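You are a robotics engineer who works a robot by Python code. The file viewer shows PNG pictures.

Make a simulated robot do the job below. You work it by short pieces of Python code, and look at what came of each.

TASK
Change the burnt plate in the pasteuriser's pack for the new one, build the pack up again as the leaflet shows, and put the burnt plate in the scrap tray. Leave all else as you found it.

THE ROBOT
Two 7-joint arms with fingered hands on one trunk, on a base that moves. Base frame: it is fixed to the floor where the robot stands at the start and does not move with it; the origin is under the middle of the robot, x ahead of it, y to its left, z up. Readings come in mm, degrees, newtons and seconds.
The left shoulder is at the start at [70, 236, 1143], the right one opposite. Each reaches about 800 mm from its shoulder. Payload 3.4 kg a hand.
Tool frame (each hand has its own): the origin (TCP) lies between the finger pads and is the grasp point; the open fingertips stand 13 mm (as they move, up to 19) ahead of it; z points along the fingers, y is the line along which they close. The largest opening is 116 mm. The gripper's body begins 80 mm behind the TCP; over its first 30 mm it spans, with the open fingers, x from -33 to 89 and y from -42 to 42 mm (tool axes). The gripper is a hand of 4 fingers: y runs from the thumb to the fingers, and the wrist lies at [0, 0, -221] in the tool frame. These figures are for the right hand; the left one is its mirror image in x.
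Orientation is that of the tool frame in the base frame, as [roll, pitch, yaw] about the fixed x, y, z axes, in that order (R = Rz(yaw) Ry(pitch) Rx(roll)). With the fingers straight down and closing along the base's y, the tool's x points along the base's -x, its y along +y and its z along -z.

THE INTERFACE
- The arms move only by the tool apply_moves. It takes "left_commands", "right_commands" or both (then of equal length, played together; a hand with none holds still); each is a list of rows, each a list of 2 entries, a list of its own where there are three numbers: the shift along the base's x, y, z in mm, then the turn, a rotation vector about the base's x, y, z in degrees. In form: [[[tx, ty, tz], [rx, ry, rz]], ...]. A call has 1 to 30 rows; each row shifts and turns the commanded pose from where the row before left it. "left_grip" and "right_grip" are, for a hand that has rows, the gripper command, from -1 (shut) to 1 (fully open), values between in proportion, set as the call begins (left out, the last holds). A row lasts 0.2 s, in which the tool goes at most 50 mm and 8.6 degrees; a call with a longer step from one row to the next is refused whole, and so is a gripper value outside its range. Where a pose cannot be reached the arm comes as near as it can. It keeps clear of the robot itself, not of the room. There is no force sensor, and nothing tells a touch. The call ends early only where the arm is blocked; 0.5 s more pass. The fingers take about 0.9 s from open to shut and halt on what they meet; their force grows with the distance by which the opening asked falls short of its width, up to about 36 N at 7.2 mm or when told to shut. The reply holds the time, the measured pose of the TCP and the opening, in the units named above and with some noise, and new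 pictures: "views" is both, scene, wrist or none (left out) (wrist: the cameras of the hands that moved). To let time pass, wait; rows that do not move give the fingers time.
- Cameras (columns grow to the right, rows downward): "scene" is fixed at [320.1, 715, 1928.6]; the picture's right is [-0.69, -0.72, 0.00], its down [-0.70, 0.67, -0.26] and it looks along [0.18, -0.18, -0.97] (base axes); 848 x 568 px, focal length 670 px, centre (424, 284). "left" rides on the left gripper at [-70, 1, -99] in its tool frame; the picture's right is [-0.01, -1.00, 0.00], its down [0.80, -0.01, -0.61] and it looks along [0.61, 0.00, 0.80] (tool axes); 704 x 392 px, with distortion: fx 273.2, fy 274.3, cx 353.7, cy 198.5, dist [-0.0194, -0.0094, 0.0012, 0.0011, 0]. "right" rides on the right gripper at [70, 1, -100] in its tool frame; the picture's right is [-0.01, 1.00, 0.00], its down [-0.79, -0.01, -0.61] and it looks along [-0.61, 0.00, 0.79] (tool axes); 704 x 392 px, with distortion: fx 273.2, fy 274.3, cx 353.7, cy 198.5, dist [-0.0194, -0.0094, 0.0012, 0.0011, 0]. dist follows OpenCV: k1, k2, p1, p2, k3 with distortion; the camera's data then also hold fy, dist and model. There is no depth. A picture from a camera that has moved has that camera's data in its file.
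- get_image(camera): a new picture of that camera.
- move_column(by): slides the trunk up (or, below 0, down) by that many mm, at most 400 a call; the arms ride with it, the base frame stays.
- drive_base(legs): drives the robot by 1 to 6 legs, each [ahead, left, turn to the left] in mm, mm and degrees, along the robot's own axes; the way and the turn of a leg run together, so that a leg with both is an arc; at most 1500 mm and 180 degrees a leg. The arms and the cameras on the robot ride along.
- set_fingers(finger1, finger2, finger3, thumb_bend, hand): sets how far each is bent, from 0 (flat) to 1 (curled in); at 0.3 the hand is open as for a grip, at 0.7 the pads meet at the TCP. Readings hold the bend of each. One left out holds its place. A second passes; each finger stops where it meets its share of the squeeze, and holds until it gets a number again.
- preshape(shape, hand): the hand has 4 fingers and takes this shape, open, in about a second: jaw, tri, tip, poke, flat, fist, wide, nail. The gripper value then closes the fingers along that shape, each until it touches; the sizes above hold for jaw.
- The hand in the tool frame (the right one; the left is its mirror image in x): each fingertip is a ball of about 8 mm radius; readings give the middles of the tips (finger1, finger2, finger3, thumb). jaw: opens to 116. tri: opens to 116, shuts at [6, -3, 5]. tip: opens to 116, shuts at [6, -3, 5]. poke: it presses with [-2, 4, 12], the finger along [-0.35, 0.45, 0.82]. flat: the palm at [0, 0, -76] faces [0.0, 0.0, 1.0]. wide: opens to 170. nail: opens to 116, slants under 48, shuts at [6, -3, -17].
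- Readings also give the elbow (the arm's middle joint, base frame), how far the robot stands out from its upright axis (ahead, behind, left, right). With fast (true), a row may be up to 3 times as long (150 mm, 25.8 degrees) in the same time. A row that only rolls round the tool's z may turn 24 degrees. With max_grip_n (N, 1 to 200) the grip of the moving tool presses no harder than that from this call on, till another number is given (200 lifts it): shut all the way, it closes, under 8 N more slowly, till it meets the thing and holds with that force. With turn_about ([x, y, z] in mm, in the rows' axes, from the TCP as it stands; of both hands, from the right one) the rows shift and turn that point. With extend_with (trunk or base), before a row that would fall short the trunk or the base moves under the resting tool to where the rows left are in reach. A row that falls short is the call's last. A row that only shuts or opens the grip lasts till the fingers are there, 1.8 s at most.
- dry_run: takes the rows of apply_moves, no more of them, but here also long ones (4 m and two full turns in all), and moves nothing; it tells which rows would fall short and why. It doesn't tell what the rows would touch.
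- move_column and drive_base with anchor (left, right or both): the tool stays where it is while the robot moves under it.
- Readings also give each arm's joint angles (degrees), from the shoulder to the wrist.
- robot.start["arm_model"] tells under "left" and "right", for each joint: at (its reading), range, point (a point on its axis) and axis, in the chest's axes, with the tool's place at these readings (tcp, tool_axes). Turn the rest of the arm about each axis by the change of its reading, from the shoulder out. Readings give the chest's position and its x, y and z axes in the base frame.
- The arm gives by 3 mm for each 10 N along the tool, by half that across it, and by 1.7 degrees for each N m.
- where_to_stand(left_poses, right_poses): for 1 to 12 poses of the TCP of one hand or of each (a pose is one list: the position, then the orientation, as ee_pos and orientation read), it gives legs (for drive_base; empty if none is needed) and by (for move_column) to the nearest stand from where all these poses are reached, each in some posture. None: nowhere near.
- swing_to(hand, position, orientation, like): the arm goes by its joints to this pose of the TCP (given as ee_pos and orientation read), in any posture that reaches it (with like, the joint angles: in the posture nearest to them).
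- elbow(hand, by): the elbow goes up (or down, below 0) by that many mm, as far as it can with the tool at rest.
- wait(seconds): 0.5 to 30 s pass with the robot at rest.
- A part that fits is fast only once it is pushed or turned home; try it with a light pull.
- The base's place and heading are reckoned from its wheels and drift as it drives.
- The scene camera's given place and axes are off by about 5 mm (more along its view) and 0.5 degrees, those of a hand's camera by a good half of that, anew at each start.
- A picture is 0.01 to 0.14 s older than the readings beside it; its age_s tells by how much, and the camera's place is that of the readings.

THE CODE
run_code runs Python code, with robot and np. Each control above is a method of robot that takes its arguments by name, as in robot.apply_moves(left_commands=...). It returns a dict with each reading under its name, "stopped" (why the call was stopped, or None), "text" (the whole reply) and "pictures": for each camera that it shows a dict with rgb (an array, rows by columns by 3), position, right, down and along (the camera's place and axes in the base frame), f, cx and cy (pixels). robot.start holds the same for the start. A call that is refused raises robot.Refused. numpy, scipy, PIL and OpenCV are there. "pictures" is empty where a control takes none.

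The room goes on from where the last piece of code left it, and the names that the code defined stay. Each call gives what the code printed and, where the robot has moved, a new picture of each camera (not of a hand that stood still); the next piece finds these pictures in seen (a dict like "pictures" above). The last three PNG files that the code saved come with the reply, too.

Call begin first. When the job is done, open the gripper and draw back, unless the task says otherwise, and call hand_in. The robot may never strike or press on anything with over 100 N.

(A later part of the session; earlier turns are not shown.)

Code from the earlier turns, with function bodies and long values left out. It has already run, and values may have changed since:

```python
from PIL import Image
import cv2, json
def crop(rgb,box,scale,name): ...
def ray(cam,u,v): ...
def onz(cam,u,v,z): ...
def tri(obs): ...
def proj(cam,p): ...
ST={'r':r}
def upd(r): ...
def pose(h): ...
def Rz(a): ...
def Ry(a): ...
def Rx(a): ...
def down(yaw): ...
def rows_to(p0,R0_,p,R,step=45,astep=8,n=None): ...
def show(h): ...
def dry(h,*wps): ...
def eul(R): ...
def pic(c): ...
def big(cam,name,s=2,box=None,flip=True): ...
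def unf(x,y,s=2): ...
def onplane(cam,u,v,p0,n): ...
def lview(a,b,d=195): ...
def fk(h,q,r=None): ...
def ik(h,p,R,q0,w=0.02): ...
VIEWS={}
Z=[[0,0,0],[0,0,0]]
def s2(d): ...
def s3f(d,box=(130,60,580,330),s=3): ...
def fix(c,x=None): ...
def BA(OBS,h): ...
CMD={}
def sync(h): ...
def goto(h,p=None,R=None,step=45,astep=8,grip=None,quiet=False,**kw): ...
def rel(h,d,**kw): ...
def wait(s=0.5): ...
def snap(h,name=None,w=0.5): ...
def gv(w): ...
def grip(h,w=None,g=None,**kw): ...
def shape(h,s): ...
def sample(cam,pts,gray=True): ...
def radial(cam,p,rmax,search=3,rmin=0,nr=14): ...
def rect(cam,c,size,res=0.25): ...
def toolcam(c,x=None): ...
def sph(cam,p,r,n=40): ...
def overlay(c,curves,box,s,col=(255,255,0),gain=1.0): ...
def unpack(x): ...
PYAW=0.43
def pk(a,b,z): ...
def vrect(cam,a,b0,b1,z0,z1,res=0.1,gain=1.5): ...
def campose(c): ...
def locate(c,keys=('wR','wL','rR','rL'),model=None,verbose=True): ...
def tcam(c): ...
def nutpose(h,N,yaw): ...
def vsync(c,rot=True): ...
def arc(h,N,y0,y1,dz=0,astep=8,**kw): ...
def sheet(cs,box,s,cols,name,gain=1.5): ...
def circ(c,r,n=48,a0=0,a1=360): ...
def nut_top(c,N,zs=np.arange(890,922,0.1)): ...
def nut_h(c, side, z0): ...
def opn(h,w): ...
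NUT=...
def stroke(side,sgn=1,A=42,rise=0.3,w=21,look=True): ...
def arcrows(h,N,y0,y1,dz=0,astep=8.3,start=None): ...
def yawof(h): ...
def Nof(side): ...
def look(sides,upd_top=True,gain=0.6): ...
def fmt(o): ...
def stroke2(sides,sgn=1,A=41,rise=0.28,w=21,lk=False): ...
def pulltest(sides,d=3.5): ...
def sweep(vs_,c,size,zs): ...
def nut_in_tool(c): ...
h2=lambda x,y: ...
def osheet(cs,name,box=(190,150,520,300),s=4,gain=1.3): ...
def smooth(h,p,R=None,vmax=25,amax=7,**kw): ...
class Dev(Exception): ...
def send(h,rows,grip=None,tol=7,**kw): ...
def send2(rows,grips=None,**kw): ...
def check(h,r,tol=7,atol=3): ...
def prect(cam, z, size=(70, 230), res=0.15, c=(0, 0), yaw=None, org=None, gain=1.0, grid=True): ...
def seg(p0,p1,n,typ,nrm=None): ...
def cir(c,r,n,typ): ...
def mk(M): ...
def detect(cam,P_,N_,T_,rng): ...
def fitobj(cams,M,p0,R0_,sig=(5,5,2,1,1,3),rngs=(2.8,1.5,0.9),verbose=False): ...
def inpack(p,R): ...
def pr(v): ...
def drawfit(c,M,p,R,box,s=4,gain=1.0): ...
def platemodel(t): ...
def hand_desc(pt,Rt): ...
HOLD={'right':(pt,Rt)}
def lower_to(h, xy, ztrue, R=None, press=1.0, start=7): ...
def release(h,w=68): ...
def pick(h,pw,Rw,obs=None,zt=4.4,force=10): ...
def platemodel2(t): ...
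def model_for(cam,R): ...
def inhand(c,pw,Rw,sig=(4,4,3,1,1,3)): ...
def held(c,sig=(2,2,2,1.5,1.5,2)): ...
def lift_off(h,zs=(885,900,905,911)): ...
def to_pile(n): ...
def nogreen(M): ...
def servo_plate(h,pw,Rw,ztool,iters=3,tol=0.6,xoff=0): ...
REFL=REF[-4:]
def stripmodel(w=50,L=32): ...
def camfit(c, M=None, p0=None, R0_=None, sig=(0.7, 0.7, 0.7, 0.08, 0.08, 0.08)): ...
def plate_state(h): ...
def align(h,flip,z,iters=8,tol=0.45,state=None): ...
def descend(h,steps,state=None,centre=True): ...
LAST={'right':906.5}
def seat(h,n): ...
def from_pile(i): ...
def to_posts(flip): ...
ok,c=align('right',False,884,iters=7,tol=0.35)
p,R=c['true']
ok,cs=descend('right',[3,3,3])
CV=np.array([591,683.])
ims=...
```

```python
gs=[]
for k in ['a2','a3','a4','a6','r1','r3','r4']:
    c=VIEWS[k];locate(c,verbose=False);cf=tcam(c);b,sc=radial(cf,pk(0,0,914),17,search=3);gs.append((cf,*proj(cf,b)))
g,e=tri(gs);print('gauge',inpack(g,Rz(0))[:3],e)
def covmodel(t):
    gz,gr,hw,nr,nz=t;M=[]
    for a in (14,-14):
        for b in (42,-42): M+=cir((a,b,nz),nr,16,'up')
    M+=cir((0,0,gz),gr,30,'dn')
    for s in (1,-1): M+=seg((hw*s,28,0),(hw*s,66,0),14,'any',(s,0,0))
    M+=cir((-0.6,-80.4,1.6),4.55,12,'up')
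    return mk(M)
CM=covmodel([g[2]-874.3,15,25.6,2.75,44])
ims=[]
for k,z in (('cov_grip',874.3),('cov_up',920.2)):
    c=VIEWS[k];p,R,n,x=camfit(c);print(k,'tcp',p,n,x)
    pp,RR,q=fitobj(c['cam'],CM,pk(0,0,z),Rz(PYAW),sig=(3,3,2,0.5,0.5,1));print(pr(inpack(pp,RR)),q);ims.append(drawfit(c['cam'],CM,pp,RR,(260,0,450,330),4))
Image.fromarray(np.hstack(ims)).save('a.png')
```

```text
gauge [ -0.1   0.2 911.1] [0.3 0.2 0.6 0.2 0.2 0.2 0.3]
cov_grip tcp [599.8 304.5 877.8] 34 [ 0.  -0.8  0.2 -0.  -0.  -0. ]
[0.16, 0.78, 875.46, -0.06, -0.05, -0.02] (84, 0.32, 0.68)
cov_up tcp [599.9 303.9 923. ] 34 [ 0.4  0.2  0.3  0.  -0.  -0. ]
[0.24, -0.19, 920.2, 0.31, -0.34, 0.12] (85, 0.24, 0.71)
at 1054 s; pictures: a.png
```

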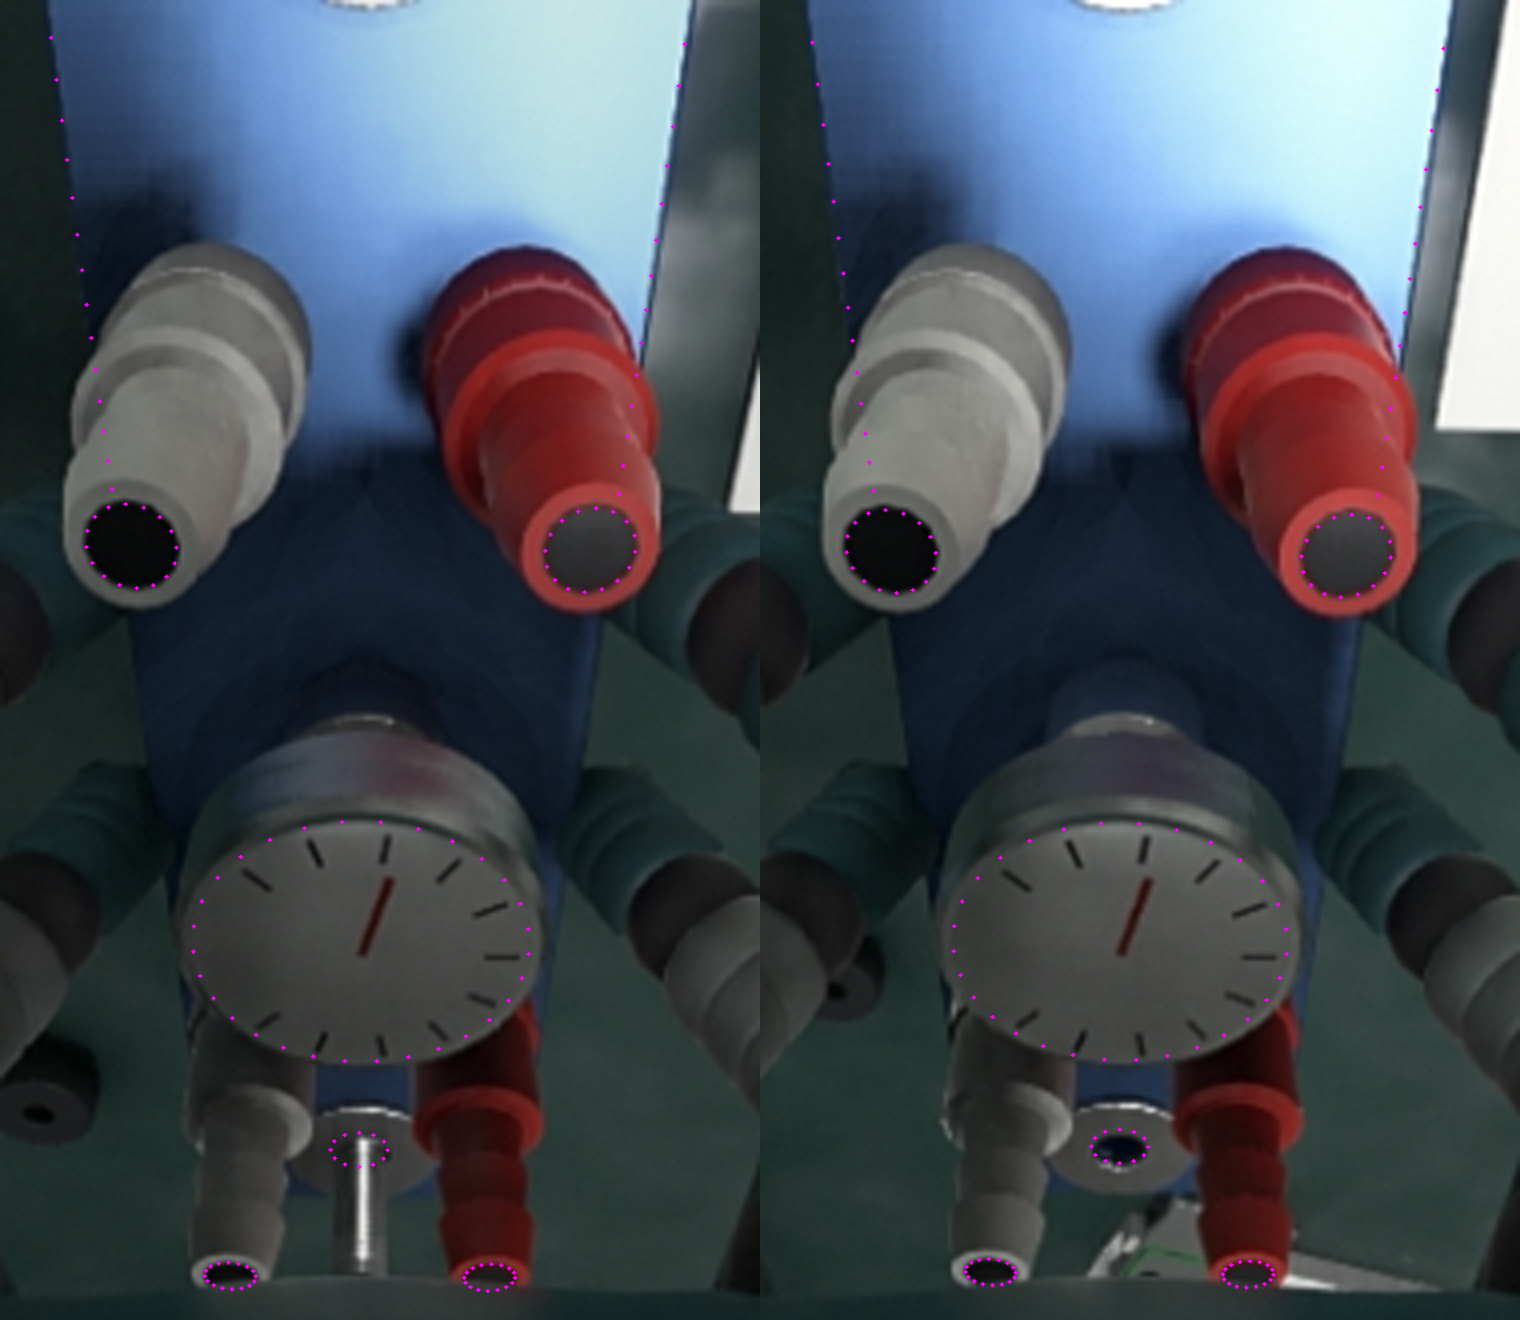

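```python
def covmodel(t):
    gz,gr,hw,nr,nz=t;M=[]
    for a in (14,-14):
        for b in (42,-42): M+=cir((a,b,nz),nr,16,'up')
    M+=cir((0,0,gz),gr,30,'dn')
    for s in (1,-1): M+=seg((hw*s,47,0),(hw*s,68,0),12,'any',(s,0,0))
    M+=cir((-0.6,-80.4,1.6),4.55,12,'up')
    return mk(M)
CM=covmodel([36.8,15.1,25.9,2.75,44])
for k,z in (('cov_grip',874.3),('cov_up',920.2)):
    c=VIEWS[k];p,R=c['true'];pt,Rt,q=fitobj(toolcam(c),CM,R.inv().apply(pk(0,0,z)-p),R.inv()*Rz(PYAW),sig=(3,3,2,0.3,0.3,1),rngs=(2,1.2,0.8));print(k,hand_desc(pt,Rt),q,pr(inpack(p+R.apply(pt),R*Rt)))
for c,o in REFL:
    p,R,n,x=camfit(c);pt,Rt=c['held'];print('burnt',pr(inpack(p+R.apply(pt),R*Rt)[[0,1,2,5]]),n)
def cov_inhand(c,pw,Rw,rngs=(2.8,1.5,0.8)):
    p,R=campose(c);pt,Rt,q=fitobj(toolcam(c),CM,R.inv().apply(pw-p),R.inv()*Rw,sig=(3,3,2,0.3,0.3,1.5),rngs=rngs);return pt,Rt,q,p+R.apply(pt),R*Rt
goto('left',[591,682,872],down(90.6),grip=gv(74),quiet=True);goto('left',[591,682,830],step=15,quiet=True)
pw,Rw=np.array([590.6,682,792.3]),Rz(0.7)
for zt in (14,2.4,2.4,2.4,None):
    c=snap('left');pt,Rt,q,pw,Rw=cov_inhand(c,pw,Rw);print(hand_desc(pt,Rt),q,pw)
    if zt is None: break
    d=campose(c)[1].apply(pt-[0,0,zt]);ax=Rt.apply([0,1,0]);s=np.sign(ax[0]);dy=-np.degrees(np.arctan2(ax[1]*s,ax[0]*s))
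    if np.abs(d).max()<0.6 and abs(dy)<0.3: break
    goto('left',CMD['left'][0]+d,Rz(dy)*CMD['left'][1],step=8,quiet=True)
print(campose(c)[0])
Image.fromarray(drawfit(toolcam(c),CM,pt,Rt,(260,0,450,330),4)).save('a.png')
```

```text
cov_grip in tool [2.03, 0.45, 2.99] yaw 0.20 pitch -0.59 roll 0.27 (88, 0.31, 0.73) [0.17, -0.2, 874.78, -0.65, -0.08, -0.03]
cov_up in tool [1.85, 0.56, 3.17] yaw 0.21 pitch -0.01 roll 0.28 (93, 0.36, 0.67) [0.11, -0.67, 919.86, 0.04, -0.2, 0.06]
burnt [-0.1, 0.22, 883.3, -179.99] 34
burnt [-0.68, 0.62, 897.05, -179.99] 34
burnt [-0.69, 1.03, 903.03, -179.93] 34
burnt [-0.6, 0.21, 908.35, 179.83] 34
in tool [1.93, 0.13, 39.64] yaw 0.23 pitch 0.04 roll 0.42 (101, 0.18, 0.89) [591.2 682.  791.2]
in tool [0.3, 1.2, 15.68] yaw 0.13 pitch -0.69 roll 0.02 (117, 0.22, 0.77) [591.2 681.2 789. ]
in tool [-0.1, -0.32, 3.55] yaw -0.28 pitch -0.48 roll -0.02 (110, 0.31, 0.79) [590.5 681.3 790. ]
in tool [-0.09, -0.7, 3.25] yaw 0.08 pitch -0.54 roll 0.12 (109, 0.26, 0.73) [589.3 680.6 790.5]
in tool [0.1, 0.76, 3.24] yaw 0.16 pitch -0.66 roll -0.04 (104, 0.31, 0.74) [591.1 680.9 789.1]
[591.8 681.  792.3]
at 1063 s; pictures: scene, left, a.png
```

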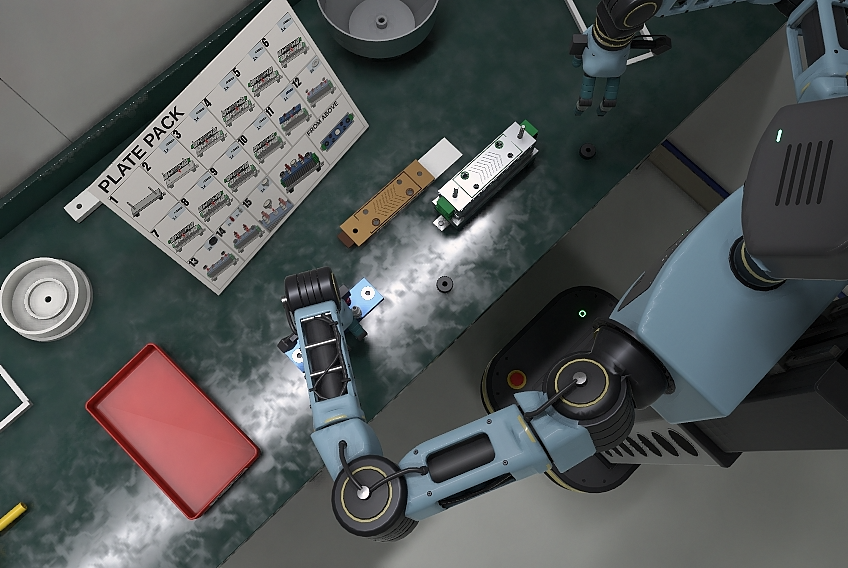

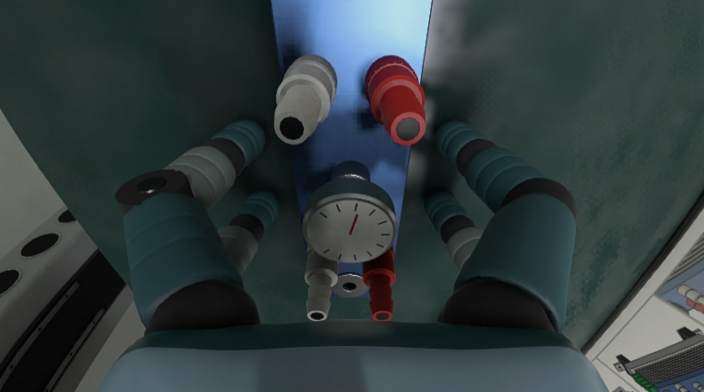

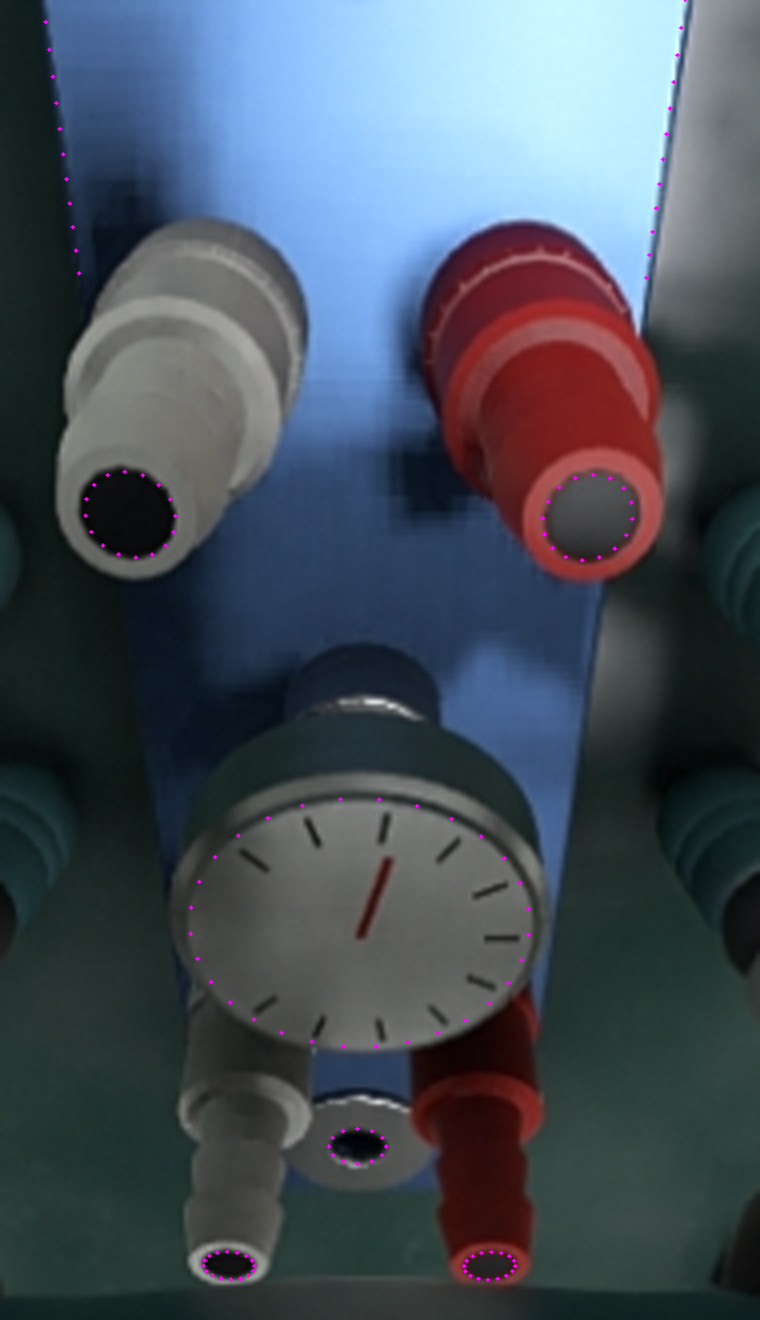

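```python
rel('left',[0.4,0,2.8],step=2,quiet=True)
c=snap('left');pt,Rt,q,pw,Rw=cov_inhand(c,pw,Rw);print(hand_desc(pt,Rt),q,pw,campose(c)[0],CMD['left'][0])
if pt[2]<3.5:
    rel('left',[0,0,1],quiet=True);c=snap('left');pt,Rt,q,pw,Rw=cov_inhand(c,pw,Rw);print(hand_desc(pt,Rt),q,pw)
send('left',[Z],gv(58),max_grip_n=200);send('left',[Z],gv(52));send('left',[Z],gv(43));wait(0.5)
c=snap('left');pt,Rt,q,pw,Rw=cov_inhand(c,pw,Rw);print('gripped',hand_desc(pt,Rt),q,ST['r']['left_grip_width'])
HOLD['left']=(pt,Rt)
def cov_state(h='left'):
    c=snap(h);pt,Rt,q=fitobj(toolcam(c),CM,*HOLD[h],sig=(2,2,2,0.4,0.4,1),rngs=(1.8,1.0,0.8));HOLD[h]=(pt,Rt);c['held']=(pt,Rt)
    p,R,n,x=camfit(c);return p+R.apply(pt),R*Rt,c,(q[0],q[1],q[2]+0.25),n
rel('left',[0,0,12],step=2.5,quiet=True)
c=snap('left');pt,Rt,q=fitobj(toolcam(c),CM,*HOLD['left'],sig=(2,2,2,0.4,0.4,1),rngs=(1.8,1.0,0.8));print('lifted',hand_desc(pt,Rt),q);HOLD['left']=(pt,Rt)
```

```text
in tool [-0.12, 0.58, 3.31] yaw 0.11 pitch -0.58 roll 0.07 (109, 0.33, 0.74) [590.9 680.8 789.5] [591.5 680.6 792.8] [591.  679.9 791.9]
in tool [0.2, 0.89, 3.7] yaw 0.14 pitch -0.60 roll -0.08 (108, 0.3, 0.73) [591.  680.7 789.5]
gripped in tool [0.09, 0.84, 3.74] yaw 0.23 pitch -0.55 roll 0.19 (113, 0.26, 0.75) 46.7
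lifted in tool [0.06, 0.83, 3.81] yaw 0.26 pitch -0.50 roll 0.37 (111, 0.32, 0.75)
at 1072 s; pictures: scene, left
```

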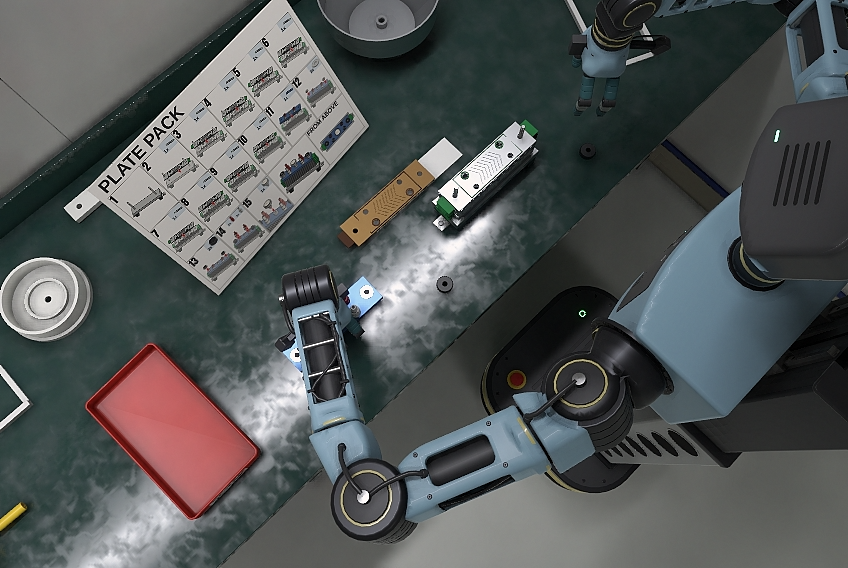

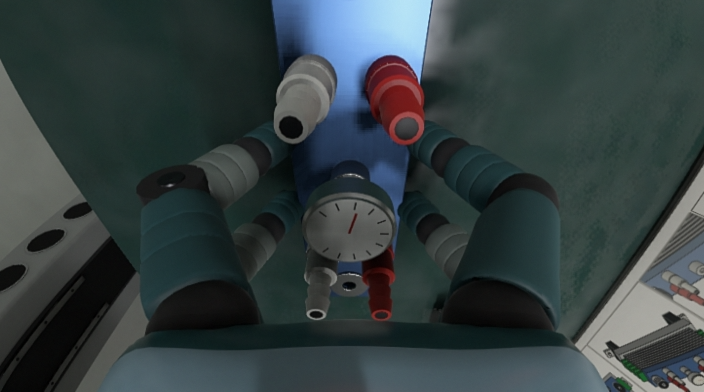

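```python
goto('right',[480,120,950],down(0),quiet=True);shape('right','wide')
goto('right',[440,302,950],down(0),quiet=True)
p=CMD['left'][0].copy();p[2]=936;smooth('left',p,vmax=18)
smooth('left',pk(0,0,936),down(90+PYAW-0.2),vmax=22)
goto('right',np.array([492,302,890.]),Ry(-27)*down(0))
def cov_align(z,tgt=(0.35,0.0),iters=8,tol=0.4):
    for i in range(iters):
        pw,Rw,c,q,n=cov_state();ip=inpack(pw,Rw);d=pk(*tgt,z)-pw;print('cover',pr(ip),q,n,hand_desc(*HOLD['left']))
        LAST['left']=ip[2]
        if n<18: raise Dev('poor fit')
        if np.abs(d[:2]).max()<tol and abs(d[2])<1.3 and abs(ip[5])<0.25: return True,c
        g=1.0 if np.abs(d).max()>1.5 else 0.7
        goto('left',CMD['left'][0]+g*d,Rz(-0.6*ip[5] if abs(ip[5])>0.15 else 0)*CMD['left'][1],step=4,quiet=True)
    return False,c
ok,c=cov_align(922,iters=2)
ok,c=cov_align(915);print(ok)
o=snap('right',w=0);osheet([o],'a.png',box=(190,170,520,330),s=4.5)
```

```text
right pos [491.6, 296.7, 888.8] ori [-179.7, 26.9, -179.8] w 170.0 J [85.1, 16.5, -99.1, 132.7, 55.4, -98.4, 26.7] t 1089.5 stopped None
cover [0.57, 1.08, 934.43, -1.12, 0.3, -0.86] (107, 0.3, 1.02) 33 in tool [0.17, -0.13, 3.9] yaw 0.55 pitch -0.91 roll -0.33
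cover [0.68, 0.16, 921.67, -1.16, 0.4, -0.34] (103, 0.32, 1.02) 34 in tool [0.15, -0.09, 3.91] yaw 0.57 pitch -0.90 roll -0.38
cover [0.83, -0.66, 922.02, -1.06, 0.42, 0.09] (104, 0.33, 1.01) 34 in tool [0.12, -0.08, 3.88] yaw 0.57 pitch -0.89 roll -0.38
cover [0.28, 0.31, 914.97, -1.1, 0.42, 0.15] (102, 0.29, 1.0) 34 in tool [0.2, -0.11, 3.94] yaw 0.56 pitch -0.96 roll -0.36
True
at 1094 s; pictures: scene, right, left, a.png
```

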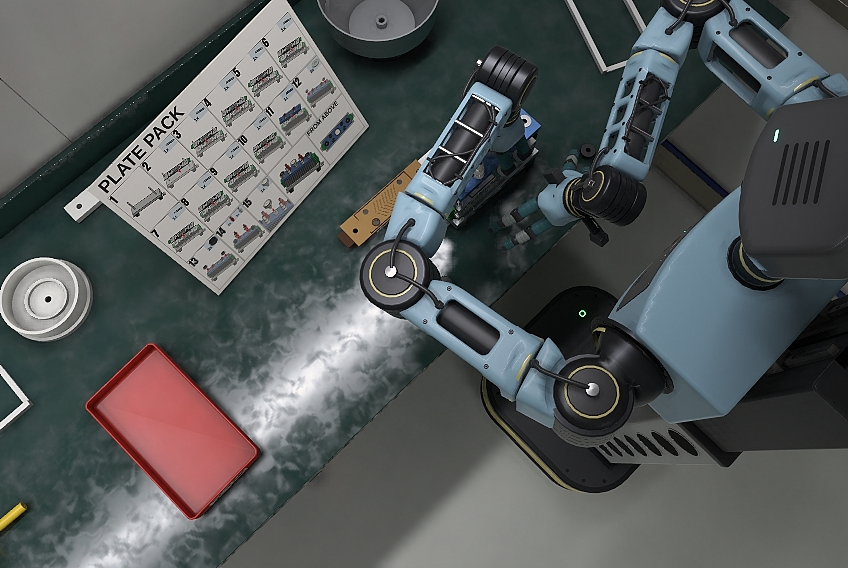

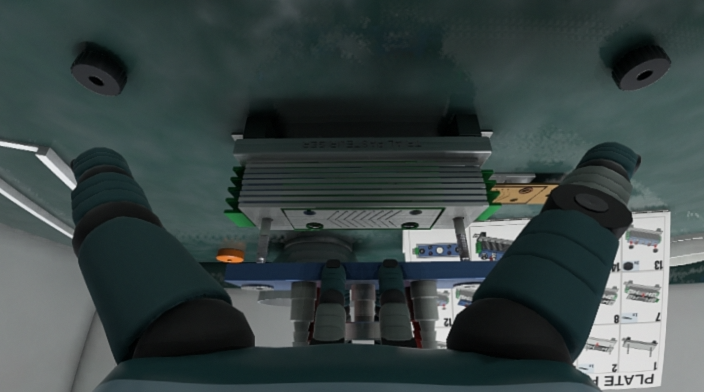

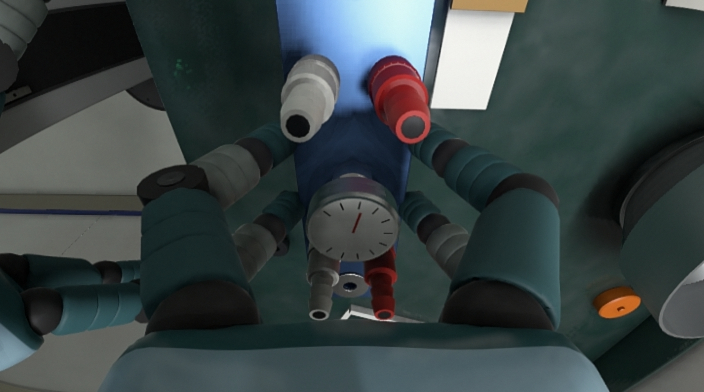

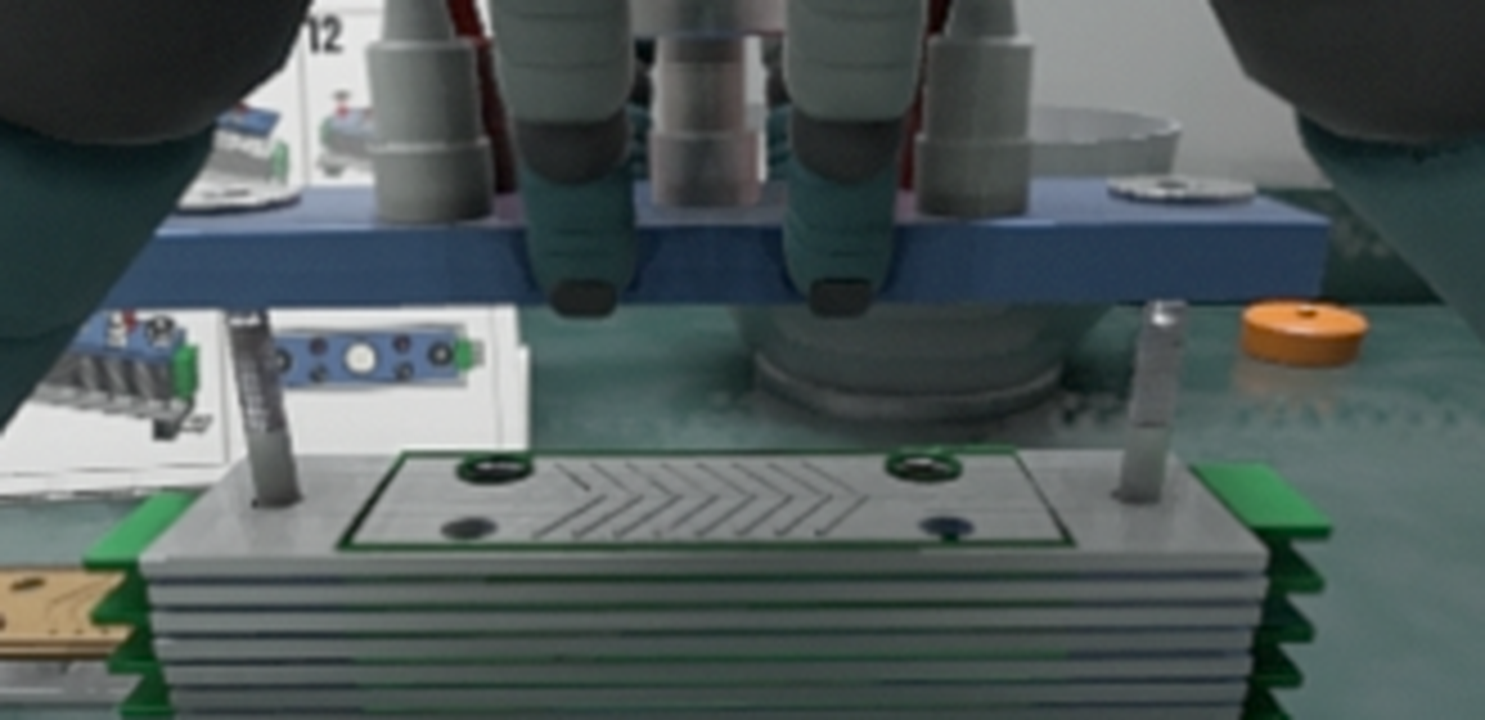

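```python
def sidecheck(o,name,z0=855,z1=925):
    cf=fix(o);a=vrect(cf,0,102,58,z0,z1,0.08,1.3);b=vrect(cf,0,-58,-102,z0,z1,0.08,1.3);
    for im,x in ((a,22/0.08),(b,22/0.08)): cv2.line(im,(int(x),0),(int(x),im.shape[0]),(255,0,255),1)
    Image.fromarray(np.hstack([a,b])).save(name)
sidecheck(o,'a.png')
```

```text
at 1094 s; pictures: a.png
```

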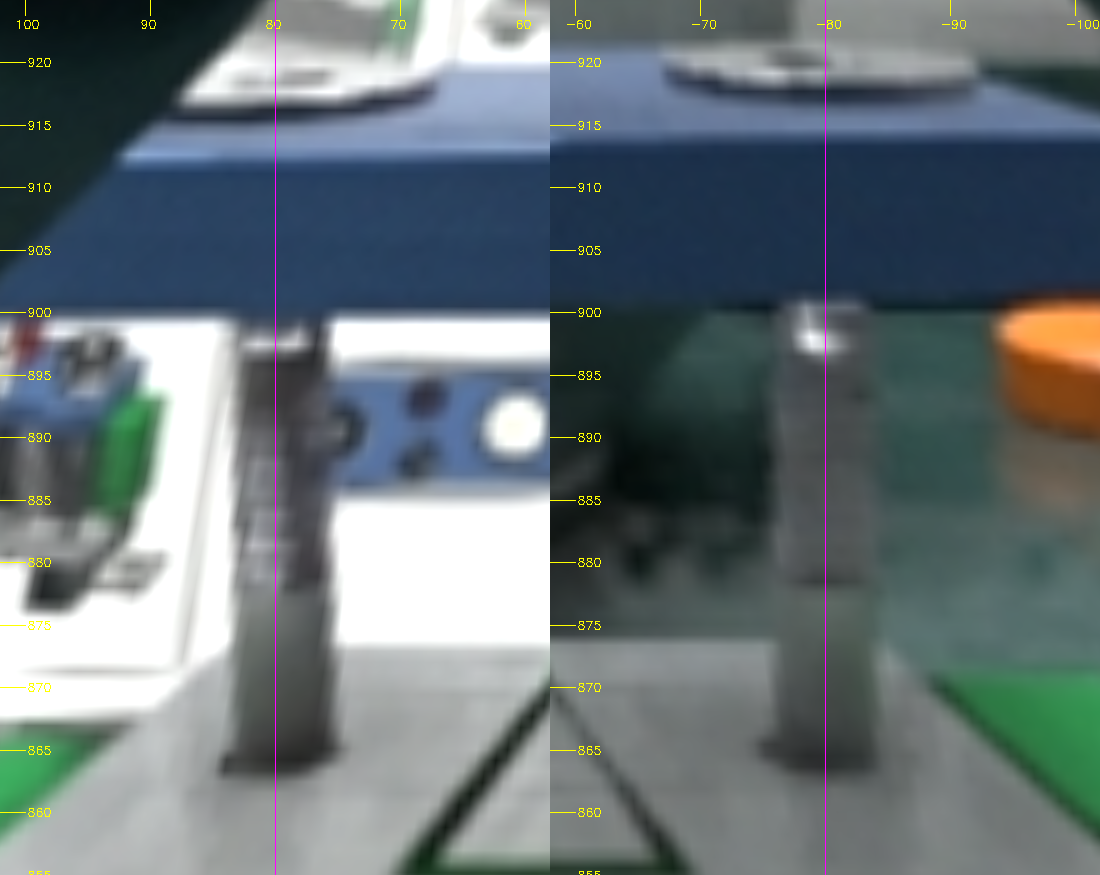

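```python
ok,cs=descend('left',[3,3,4,3],state=cov_state);print(ok)
o=snap('right',w=0);osheet([o],'a.png',box=(190,190,520,320),s=4.5)
```

```text
plate [0.09, 0.75, 911.54, -1.2, 0.55, 0.48] moved 3.4 of 3 | in tool [-0.07, -0.12, 3.89] yaw 0.23 pitch -0.92 roll -0.43 (101, 0.35, 1.01) 34
plate [0.06, -0.04, 909.06, -1.27, 0.43, 0.47] moved 2.5 of 3 | in tool [-0.0, -0.14, 3.91] yaw 0.24 pitch -1.03 roll -0.38 (103, 0.36, 1.02) 34
plate [-0.1, -0.42, 903.54, -1.21, 0.44, 0.46] moved 5.5 of 4 | in tool [0.01, -0.13, 3.9] yaw 0.23 pitch -1.04 roll -0.40 (103, 0.37, 1.04) 34
plate [-0.72, -0.23, 901.48, -1.29, 0.39, 0.42] moved 2.1 of 3 | in tool [0.04, -0.15, 3.9] yaw 0.23 pitch -1.09 roll -0.39 (102, 0.33, 1.03) 34
True
at 1099 s; pictures: scene, left, a.png
```

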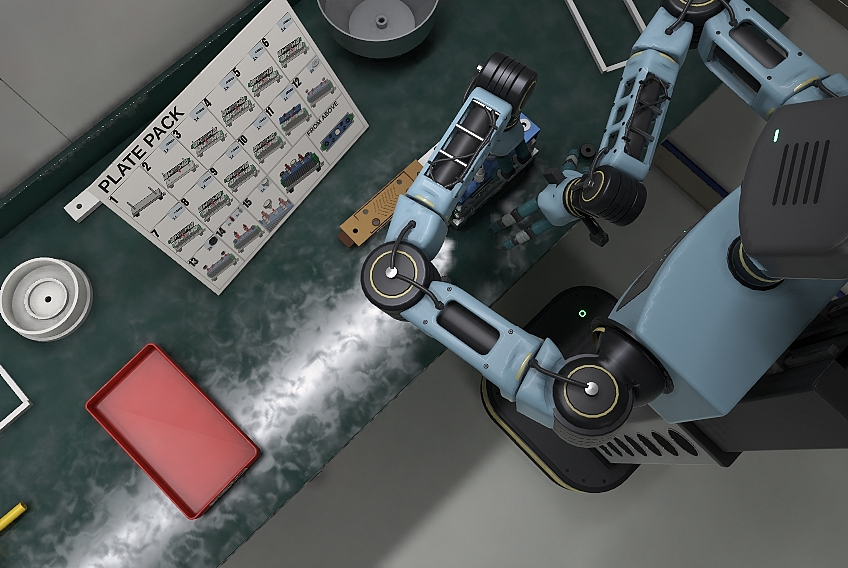

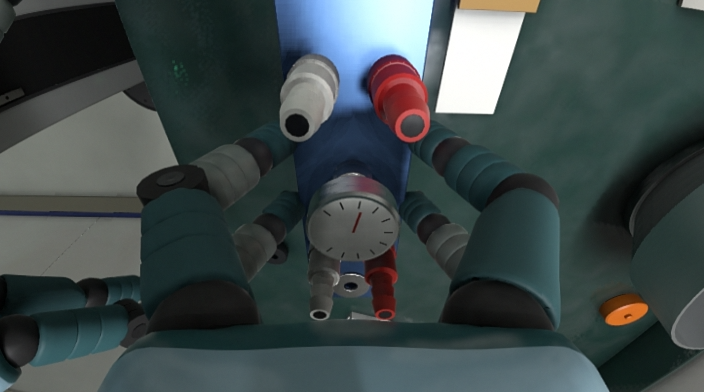

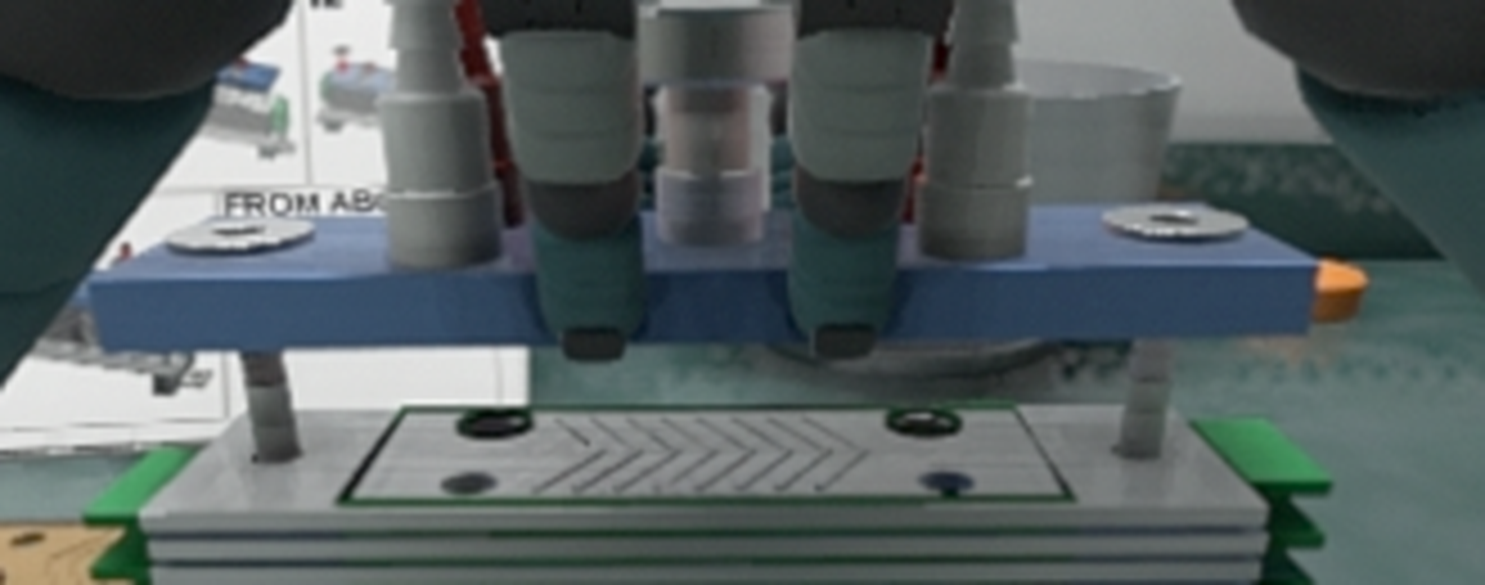

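```python
def cov_align(z,tgt=(0.35,0.0),iters=8,tol=0.4,yaw0=0.3):
    for i in range(iters):
        pw,Rw,c,q,n=cov_state();ip=inpack(pw,Rw);d=pk(*tgt,z)-pw;print('cover',pr(ip),q,n,hand_desc(*HOLD['left']))
        LAST['left']=ip[2]
        if n<18: raise Dev('poor fit')
        if np.abs(d[:2]).max()<tol and abs(d[2])<1.3: return True,c
        if i<iters-1: goto('left',CMD['left'][0]+0.7*d,step=3,quiet=True)
    return False,c
ok,c=cov_align(901.5,tgt=(0.3,0.1),iters=6)
os_=[]
for dz in (3,2,3):
    ok,cs=descend('left',[dz],state=cov_state);os_.append(snap('right',w=0))
    if not ok: break
osheet(os_,'a.png',box=(190,235,520,305),s=4.5)
```

```text
cover [-0.82, -0.22, 901.67, -1.26, 0.41, 0.43] (105, 0.32, 1.04) 34 in tool [0.05, -0.12, 3.93] yaw 0.23 pitch -1.05 roll -0.42
cover [0.42, 0.17, 901.43, -1.3, 0.43, -0.01] (105, 0.31, 1.02) 34 in tool [0.03, -0.06, 3.93] yaw 0.53 pitch -0.99 roll -0.42
plate [-0.13, 0.83, 899.07, -1.5, 0.46, 0.15] moved 2.4 of 3 | in tool [-0.01, -0.07, 3.92] yaw 0.45 pitch -1.20 roll -0.45 (104, 0.27, 1.03) 34
plate [-0.09, 0.81, 896.58, -1.29, 0.55, 0.24] moved 2.5 of 2 | in tool [-0.03, -0.08, 3.94] yaw 0.41 pitch -1.07 roll -0.45 (104, 0.28, 1.05) 34
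plate [0.59, 0.71, 894.15, -1.48, 0.52, -0.13] moved 2.4 of 3 | in tool [0.14, 0.12, 3.96] yaw 0.71 pitch -1.22 roll -0.38 (95, 0.3, 1.01) 34
at 1105 s; pictures: scene, left, a.png
```

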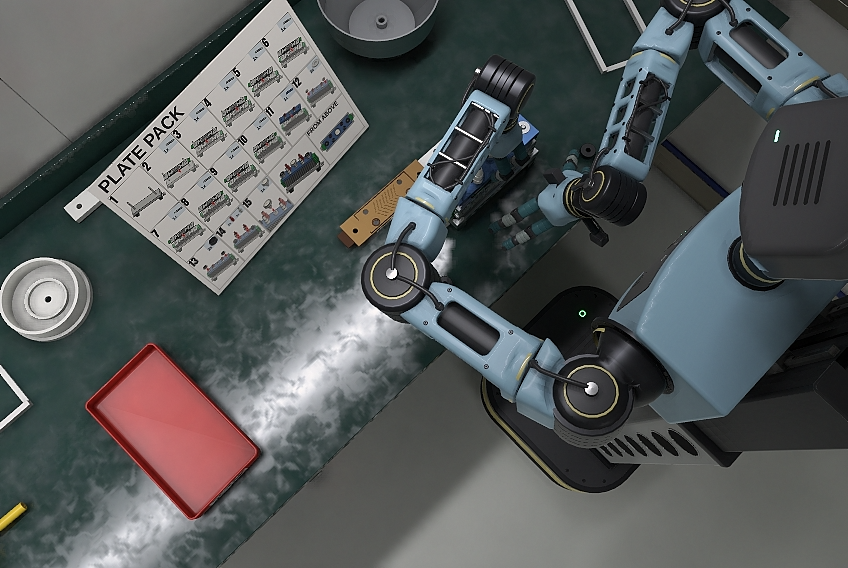

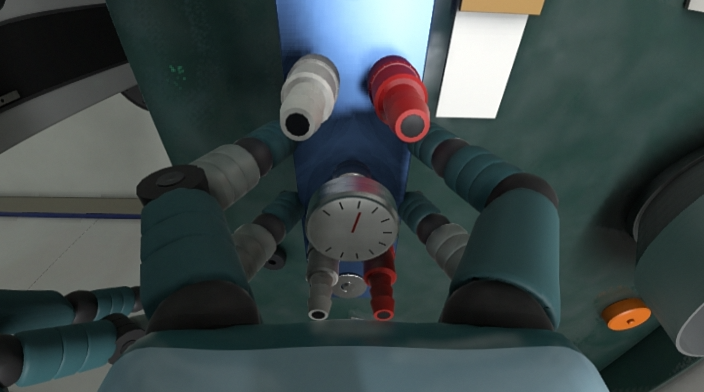

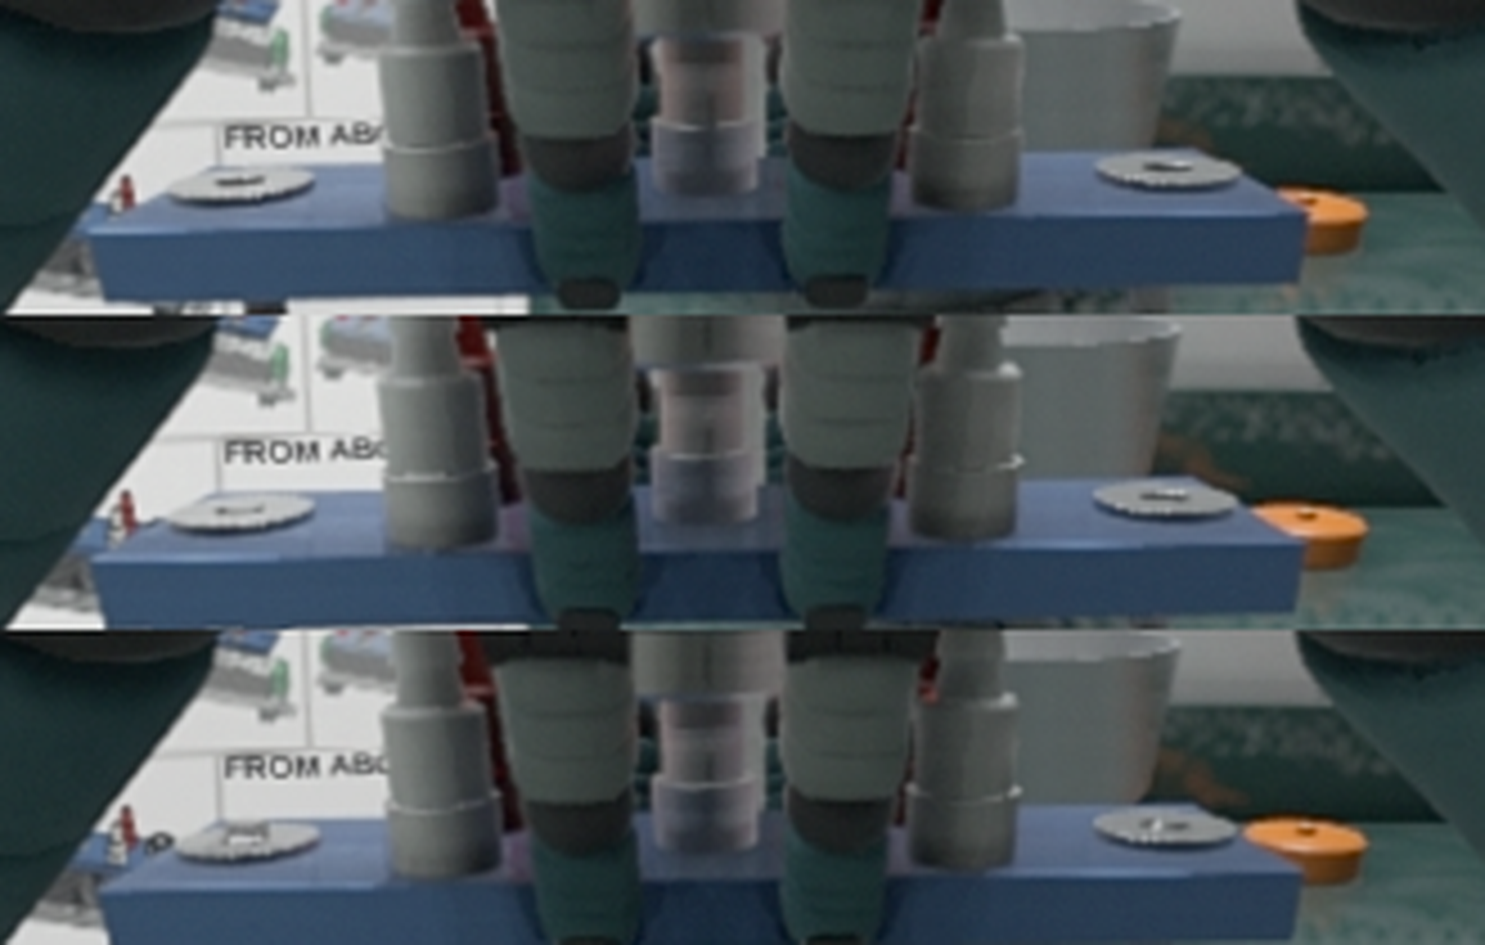

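```python
import inspect, dis
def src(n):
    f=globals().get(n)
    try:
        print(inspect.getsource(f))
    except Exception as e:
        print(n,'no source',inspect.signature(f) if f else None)
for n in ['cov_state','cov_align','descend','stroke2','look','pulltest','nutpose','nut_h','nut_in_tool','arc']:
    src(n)
print(CMD)
for s in 'RL': print(s,{k:v for k,v in NUT[s].items() if k not in ('c',)}.keys())
```

```text
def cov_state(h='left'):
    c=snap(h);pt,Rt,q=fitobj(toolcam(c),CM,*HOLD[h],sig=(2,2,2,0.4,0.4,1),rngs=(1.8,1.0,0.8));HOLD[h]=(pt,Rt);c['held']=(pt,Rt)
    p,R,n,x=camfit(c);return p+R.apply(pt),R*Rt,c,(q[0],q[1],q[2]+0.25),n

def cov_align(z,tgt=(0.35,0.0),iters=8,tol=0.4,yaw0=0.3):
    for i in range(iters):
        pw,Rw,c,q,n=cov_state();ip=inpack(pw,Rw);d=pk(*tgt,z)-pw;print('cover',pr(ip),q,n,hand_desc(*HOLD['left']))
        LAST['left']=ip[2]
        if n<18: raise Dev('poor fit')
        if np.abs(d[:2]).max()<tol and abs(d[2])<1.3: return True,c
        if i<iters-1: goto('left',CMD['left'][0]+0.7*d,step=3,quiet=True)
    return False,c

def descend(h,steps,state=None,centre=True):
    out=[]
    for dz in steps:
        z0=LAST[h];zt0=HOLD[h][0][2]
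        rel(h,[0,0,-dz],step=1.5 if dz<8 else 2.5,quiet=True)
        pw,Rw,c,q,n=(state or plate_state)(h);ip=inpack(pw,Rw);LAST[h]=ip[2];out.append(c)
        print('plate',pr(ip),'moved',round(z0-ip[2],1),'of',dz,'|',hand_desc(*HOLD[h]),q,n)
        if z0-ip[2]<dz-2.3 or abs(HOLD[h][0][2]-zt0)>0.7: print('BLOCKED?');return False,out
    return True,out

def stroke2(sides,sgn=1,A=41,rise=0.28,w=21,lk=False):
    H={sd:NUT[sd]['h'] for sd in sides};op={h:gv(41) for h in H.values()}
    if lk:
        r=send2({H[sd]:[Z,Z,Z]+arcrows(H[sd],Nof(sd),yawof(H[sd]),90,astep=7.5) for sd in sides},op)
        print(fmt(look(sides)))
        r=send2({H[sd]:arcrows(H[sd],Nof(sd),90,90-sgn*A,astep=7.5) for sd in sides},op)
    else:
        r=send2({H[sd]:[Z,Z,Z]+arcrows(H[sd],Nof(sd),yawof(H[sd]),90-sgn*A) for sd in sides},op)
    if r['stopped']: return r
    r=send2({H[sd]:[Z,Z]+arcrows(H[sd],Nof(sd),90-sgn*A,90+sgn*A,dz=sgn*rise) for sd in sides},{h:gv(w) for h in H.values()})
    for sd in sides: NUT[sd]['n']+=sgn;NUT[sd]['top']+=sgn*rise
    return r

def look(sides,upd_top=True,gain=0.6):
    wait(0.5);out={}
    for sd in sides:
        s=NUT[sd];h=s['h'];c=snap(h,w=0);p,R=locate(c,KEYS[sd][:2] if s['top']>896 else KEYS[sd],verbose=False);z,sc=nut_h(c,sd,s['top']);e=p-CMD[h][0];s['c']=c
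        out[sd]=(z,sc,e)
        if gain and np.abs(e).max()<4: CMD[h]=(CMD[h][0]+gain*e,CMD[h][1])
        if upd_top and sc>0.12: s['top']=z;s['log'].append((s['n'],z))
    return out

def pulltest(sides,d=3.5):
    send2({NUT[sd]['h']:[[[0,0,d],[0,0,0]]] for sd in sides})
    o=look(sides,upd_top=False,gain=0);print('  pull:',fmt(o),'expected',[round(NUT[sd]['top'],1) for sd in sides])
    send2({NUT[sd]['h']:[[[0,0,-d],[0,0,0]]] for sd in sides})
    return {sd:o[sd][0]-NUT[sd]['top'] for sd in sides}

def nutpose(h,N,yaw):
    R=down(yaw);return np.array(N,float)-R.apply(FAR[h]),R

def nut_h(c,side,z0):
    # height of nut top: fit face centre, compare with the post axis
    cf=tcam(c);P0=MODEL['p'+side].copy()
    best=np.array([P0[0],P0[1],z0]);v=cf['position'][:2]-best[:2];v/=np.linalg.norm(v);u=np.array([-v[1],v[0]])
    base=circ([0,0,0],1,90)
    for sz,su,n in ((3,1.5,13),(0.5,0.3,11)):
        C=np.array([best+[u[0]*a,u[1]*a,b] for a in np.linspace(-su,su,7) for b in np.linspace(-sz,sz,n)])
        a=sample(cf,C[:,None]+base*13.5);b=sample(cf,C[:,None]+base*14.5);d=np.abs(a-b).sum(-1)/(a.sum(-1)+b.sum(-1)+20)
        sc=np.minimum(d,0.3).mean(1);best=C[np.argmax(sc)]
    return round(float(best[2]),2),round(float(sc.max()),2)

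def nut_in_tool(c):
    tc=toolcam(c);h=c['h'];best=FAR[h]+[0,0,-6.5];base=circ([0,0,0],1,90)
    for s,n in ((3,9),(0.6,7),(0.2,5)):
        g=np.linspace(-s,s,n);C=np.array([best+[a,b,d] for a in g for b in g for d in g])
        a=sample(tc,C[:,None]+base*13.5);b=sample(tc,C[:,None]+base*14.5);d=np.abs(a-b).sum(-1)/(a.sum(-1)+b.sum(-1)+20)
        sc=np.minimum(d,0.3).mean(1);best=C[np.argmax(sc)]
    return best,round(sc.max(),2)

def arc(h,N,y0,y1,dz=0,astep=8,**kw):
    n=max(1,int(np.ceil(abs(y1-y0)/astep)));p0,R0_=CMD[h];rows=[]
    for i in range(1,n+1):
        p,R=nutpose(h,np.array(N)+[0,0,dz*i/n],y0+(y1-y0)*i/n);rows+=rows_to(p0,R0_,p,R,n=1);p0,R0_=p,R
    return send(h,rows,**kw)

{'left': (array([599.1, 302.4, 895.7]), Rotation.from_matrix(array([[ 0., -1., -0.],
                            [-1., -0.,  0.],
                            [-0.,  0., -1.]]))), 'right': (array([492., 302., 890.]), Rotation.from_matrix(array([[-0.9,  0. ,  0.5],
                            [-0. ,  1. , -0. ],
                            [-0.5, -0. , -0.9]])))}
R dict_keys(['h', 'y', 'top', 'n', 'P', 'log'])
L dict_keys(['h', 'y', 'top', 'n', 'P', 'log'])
at 1105 s; pictures: none, as the robot has not moved
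```

```python
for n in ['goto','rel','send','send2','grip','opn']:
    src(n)
ok,c=cov_align(894.1,tgt=(0.2,0.0),iters=4)
o=snap('right')
big(c,'a.png',2,flip=False);osheet([o],'b.png')
```

```text
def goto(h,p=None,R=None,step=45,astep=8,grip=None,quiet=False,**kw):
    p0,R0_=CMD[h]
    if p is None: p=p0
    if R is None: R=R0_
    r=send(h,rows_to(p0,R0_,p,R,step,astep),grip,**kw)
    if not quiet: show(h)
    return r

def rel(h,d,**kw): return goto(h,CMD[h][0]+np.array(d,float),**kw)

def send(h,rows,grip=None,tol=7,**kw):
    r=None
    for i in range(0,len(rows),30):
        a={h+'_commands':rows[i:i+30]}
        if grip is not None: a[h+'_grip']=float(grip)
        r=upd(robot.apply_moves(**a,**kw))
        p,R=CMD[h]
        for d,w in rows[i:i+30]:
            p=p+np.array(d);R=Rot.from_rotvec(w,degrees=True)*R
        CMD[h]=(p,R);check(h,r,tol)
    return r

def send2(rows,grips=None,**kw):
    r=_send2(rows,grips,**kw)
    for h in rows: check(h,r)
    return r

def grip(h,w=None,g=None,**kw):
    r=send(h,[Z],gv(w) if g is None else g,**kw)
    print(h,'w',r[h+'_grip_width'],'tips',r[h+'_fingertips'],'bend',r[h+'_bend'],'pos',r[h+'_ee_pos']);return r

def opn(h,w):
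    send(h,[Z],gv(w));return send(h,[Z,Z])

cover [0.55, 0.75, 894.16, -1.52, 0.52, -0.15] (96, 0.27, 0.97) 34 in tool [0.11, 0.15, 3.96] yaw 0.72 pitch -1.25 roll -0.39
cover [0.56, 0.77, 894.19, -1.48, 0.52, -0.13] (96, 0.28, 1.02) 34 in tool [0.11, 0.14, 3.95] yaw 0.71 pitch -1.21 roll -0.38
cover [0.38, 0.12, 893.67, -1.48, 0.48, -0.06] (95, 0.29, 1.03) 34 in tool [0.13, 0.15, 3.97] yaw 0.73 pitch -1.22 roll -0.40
at 1107 s; pictures: scene, a.png, b.png
```

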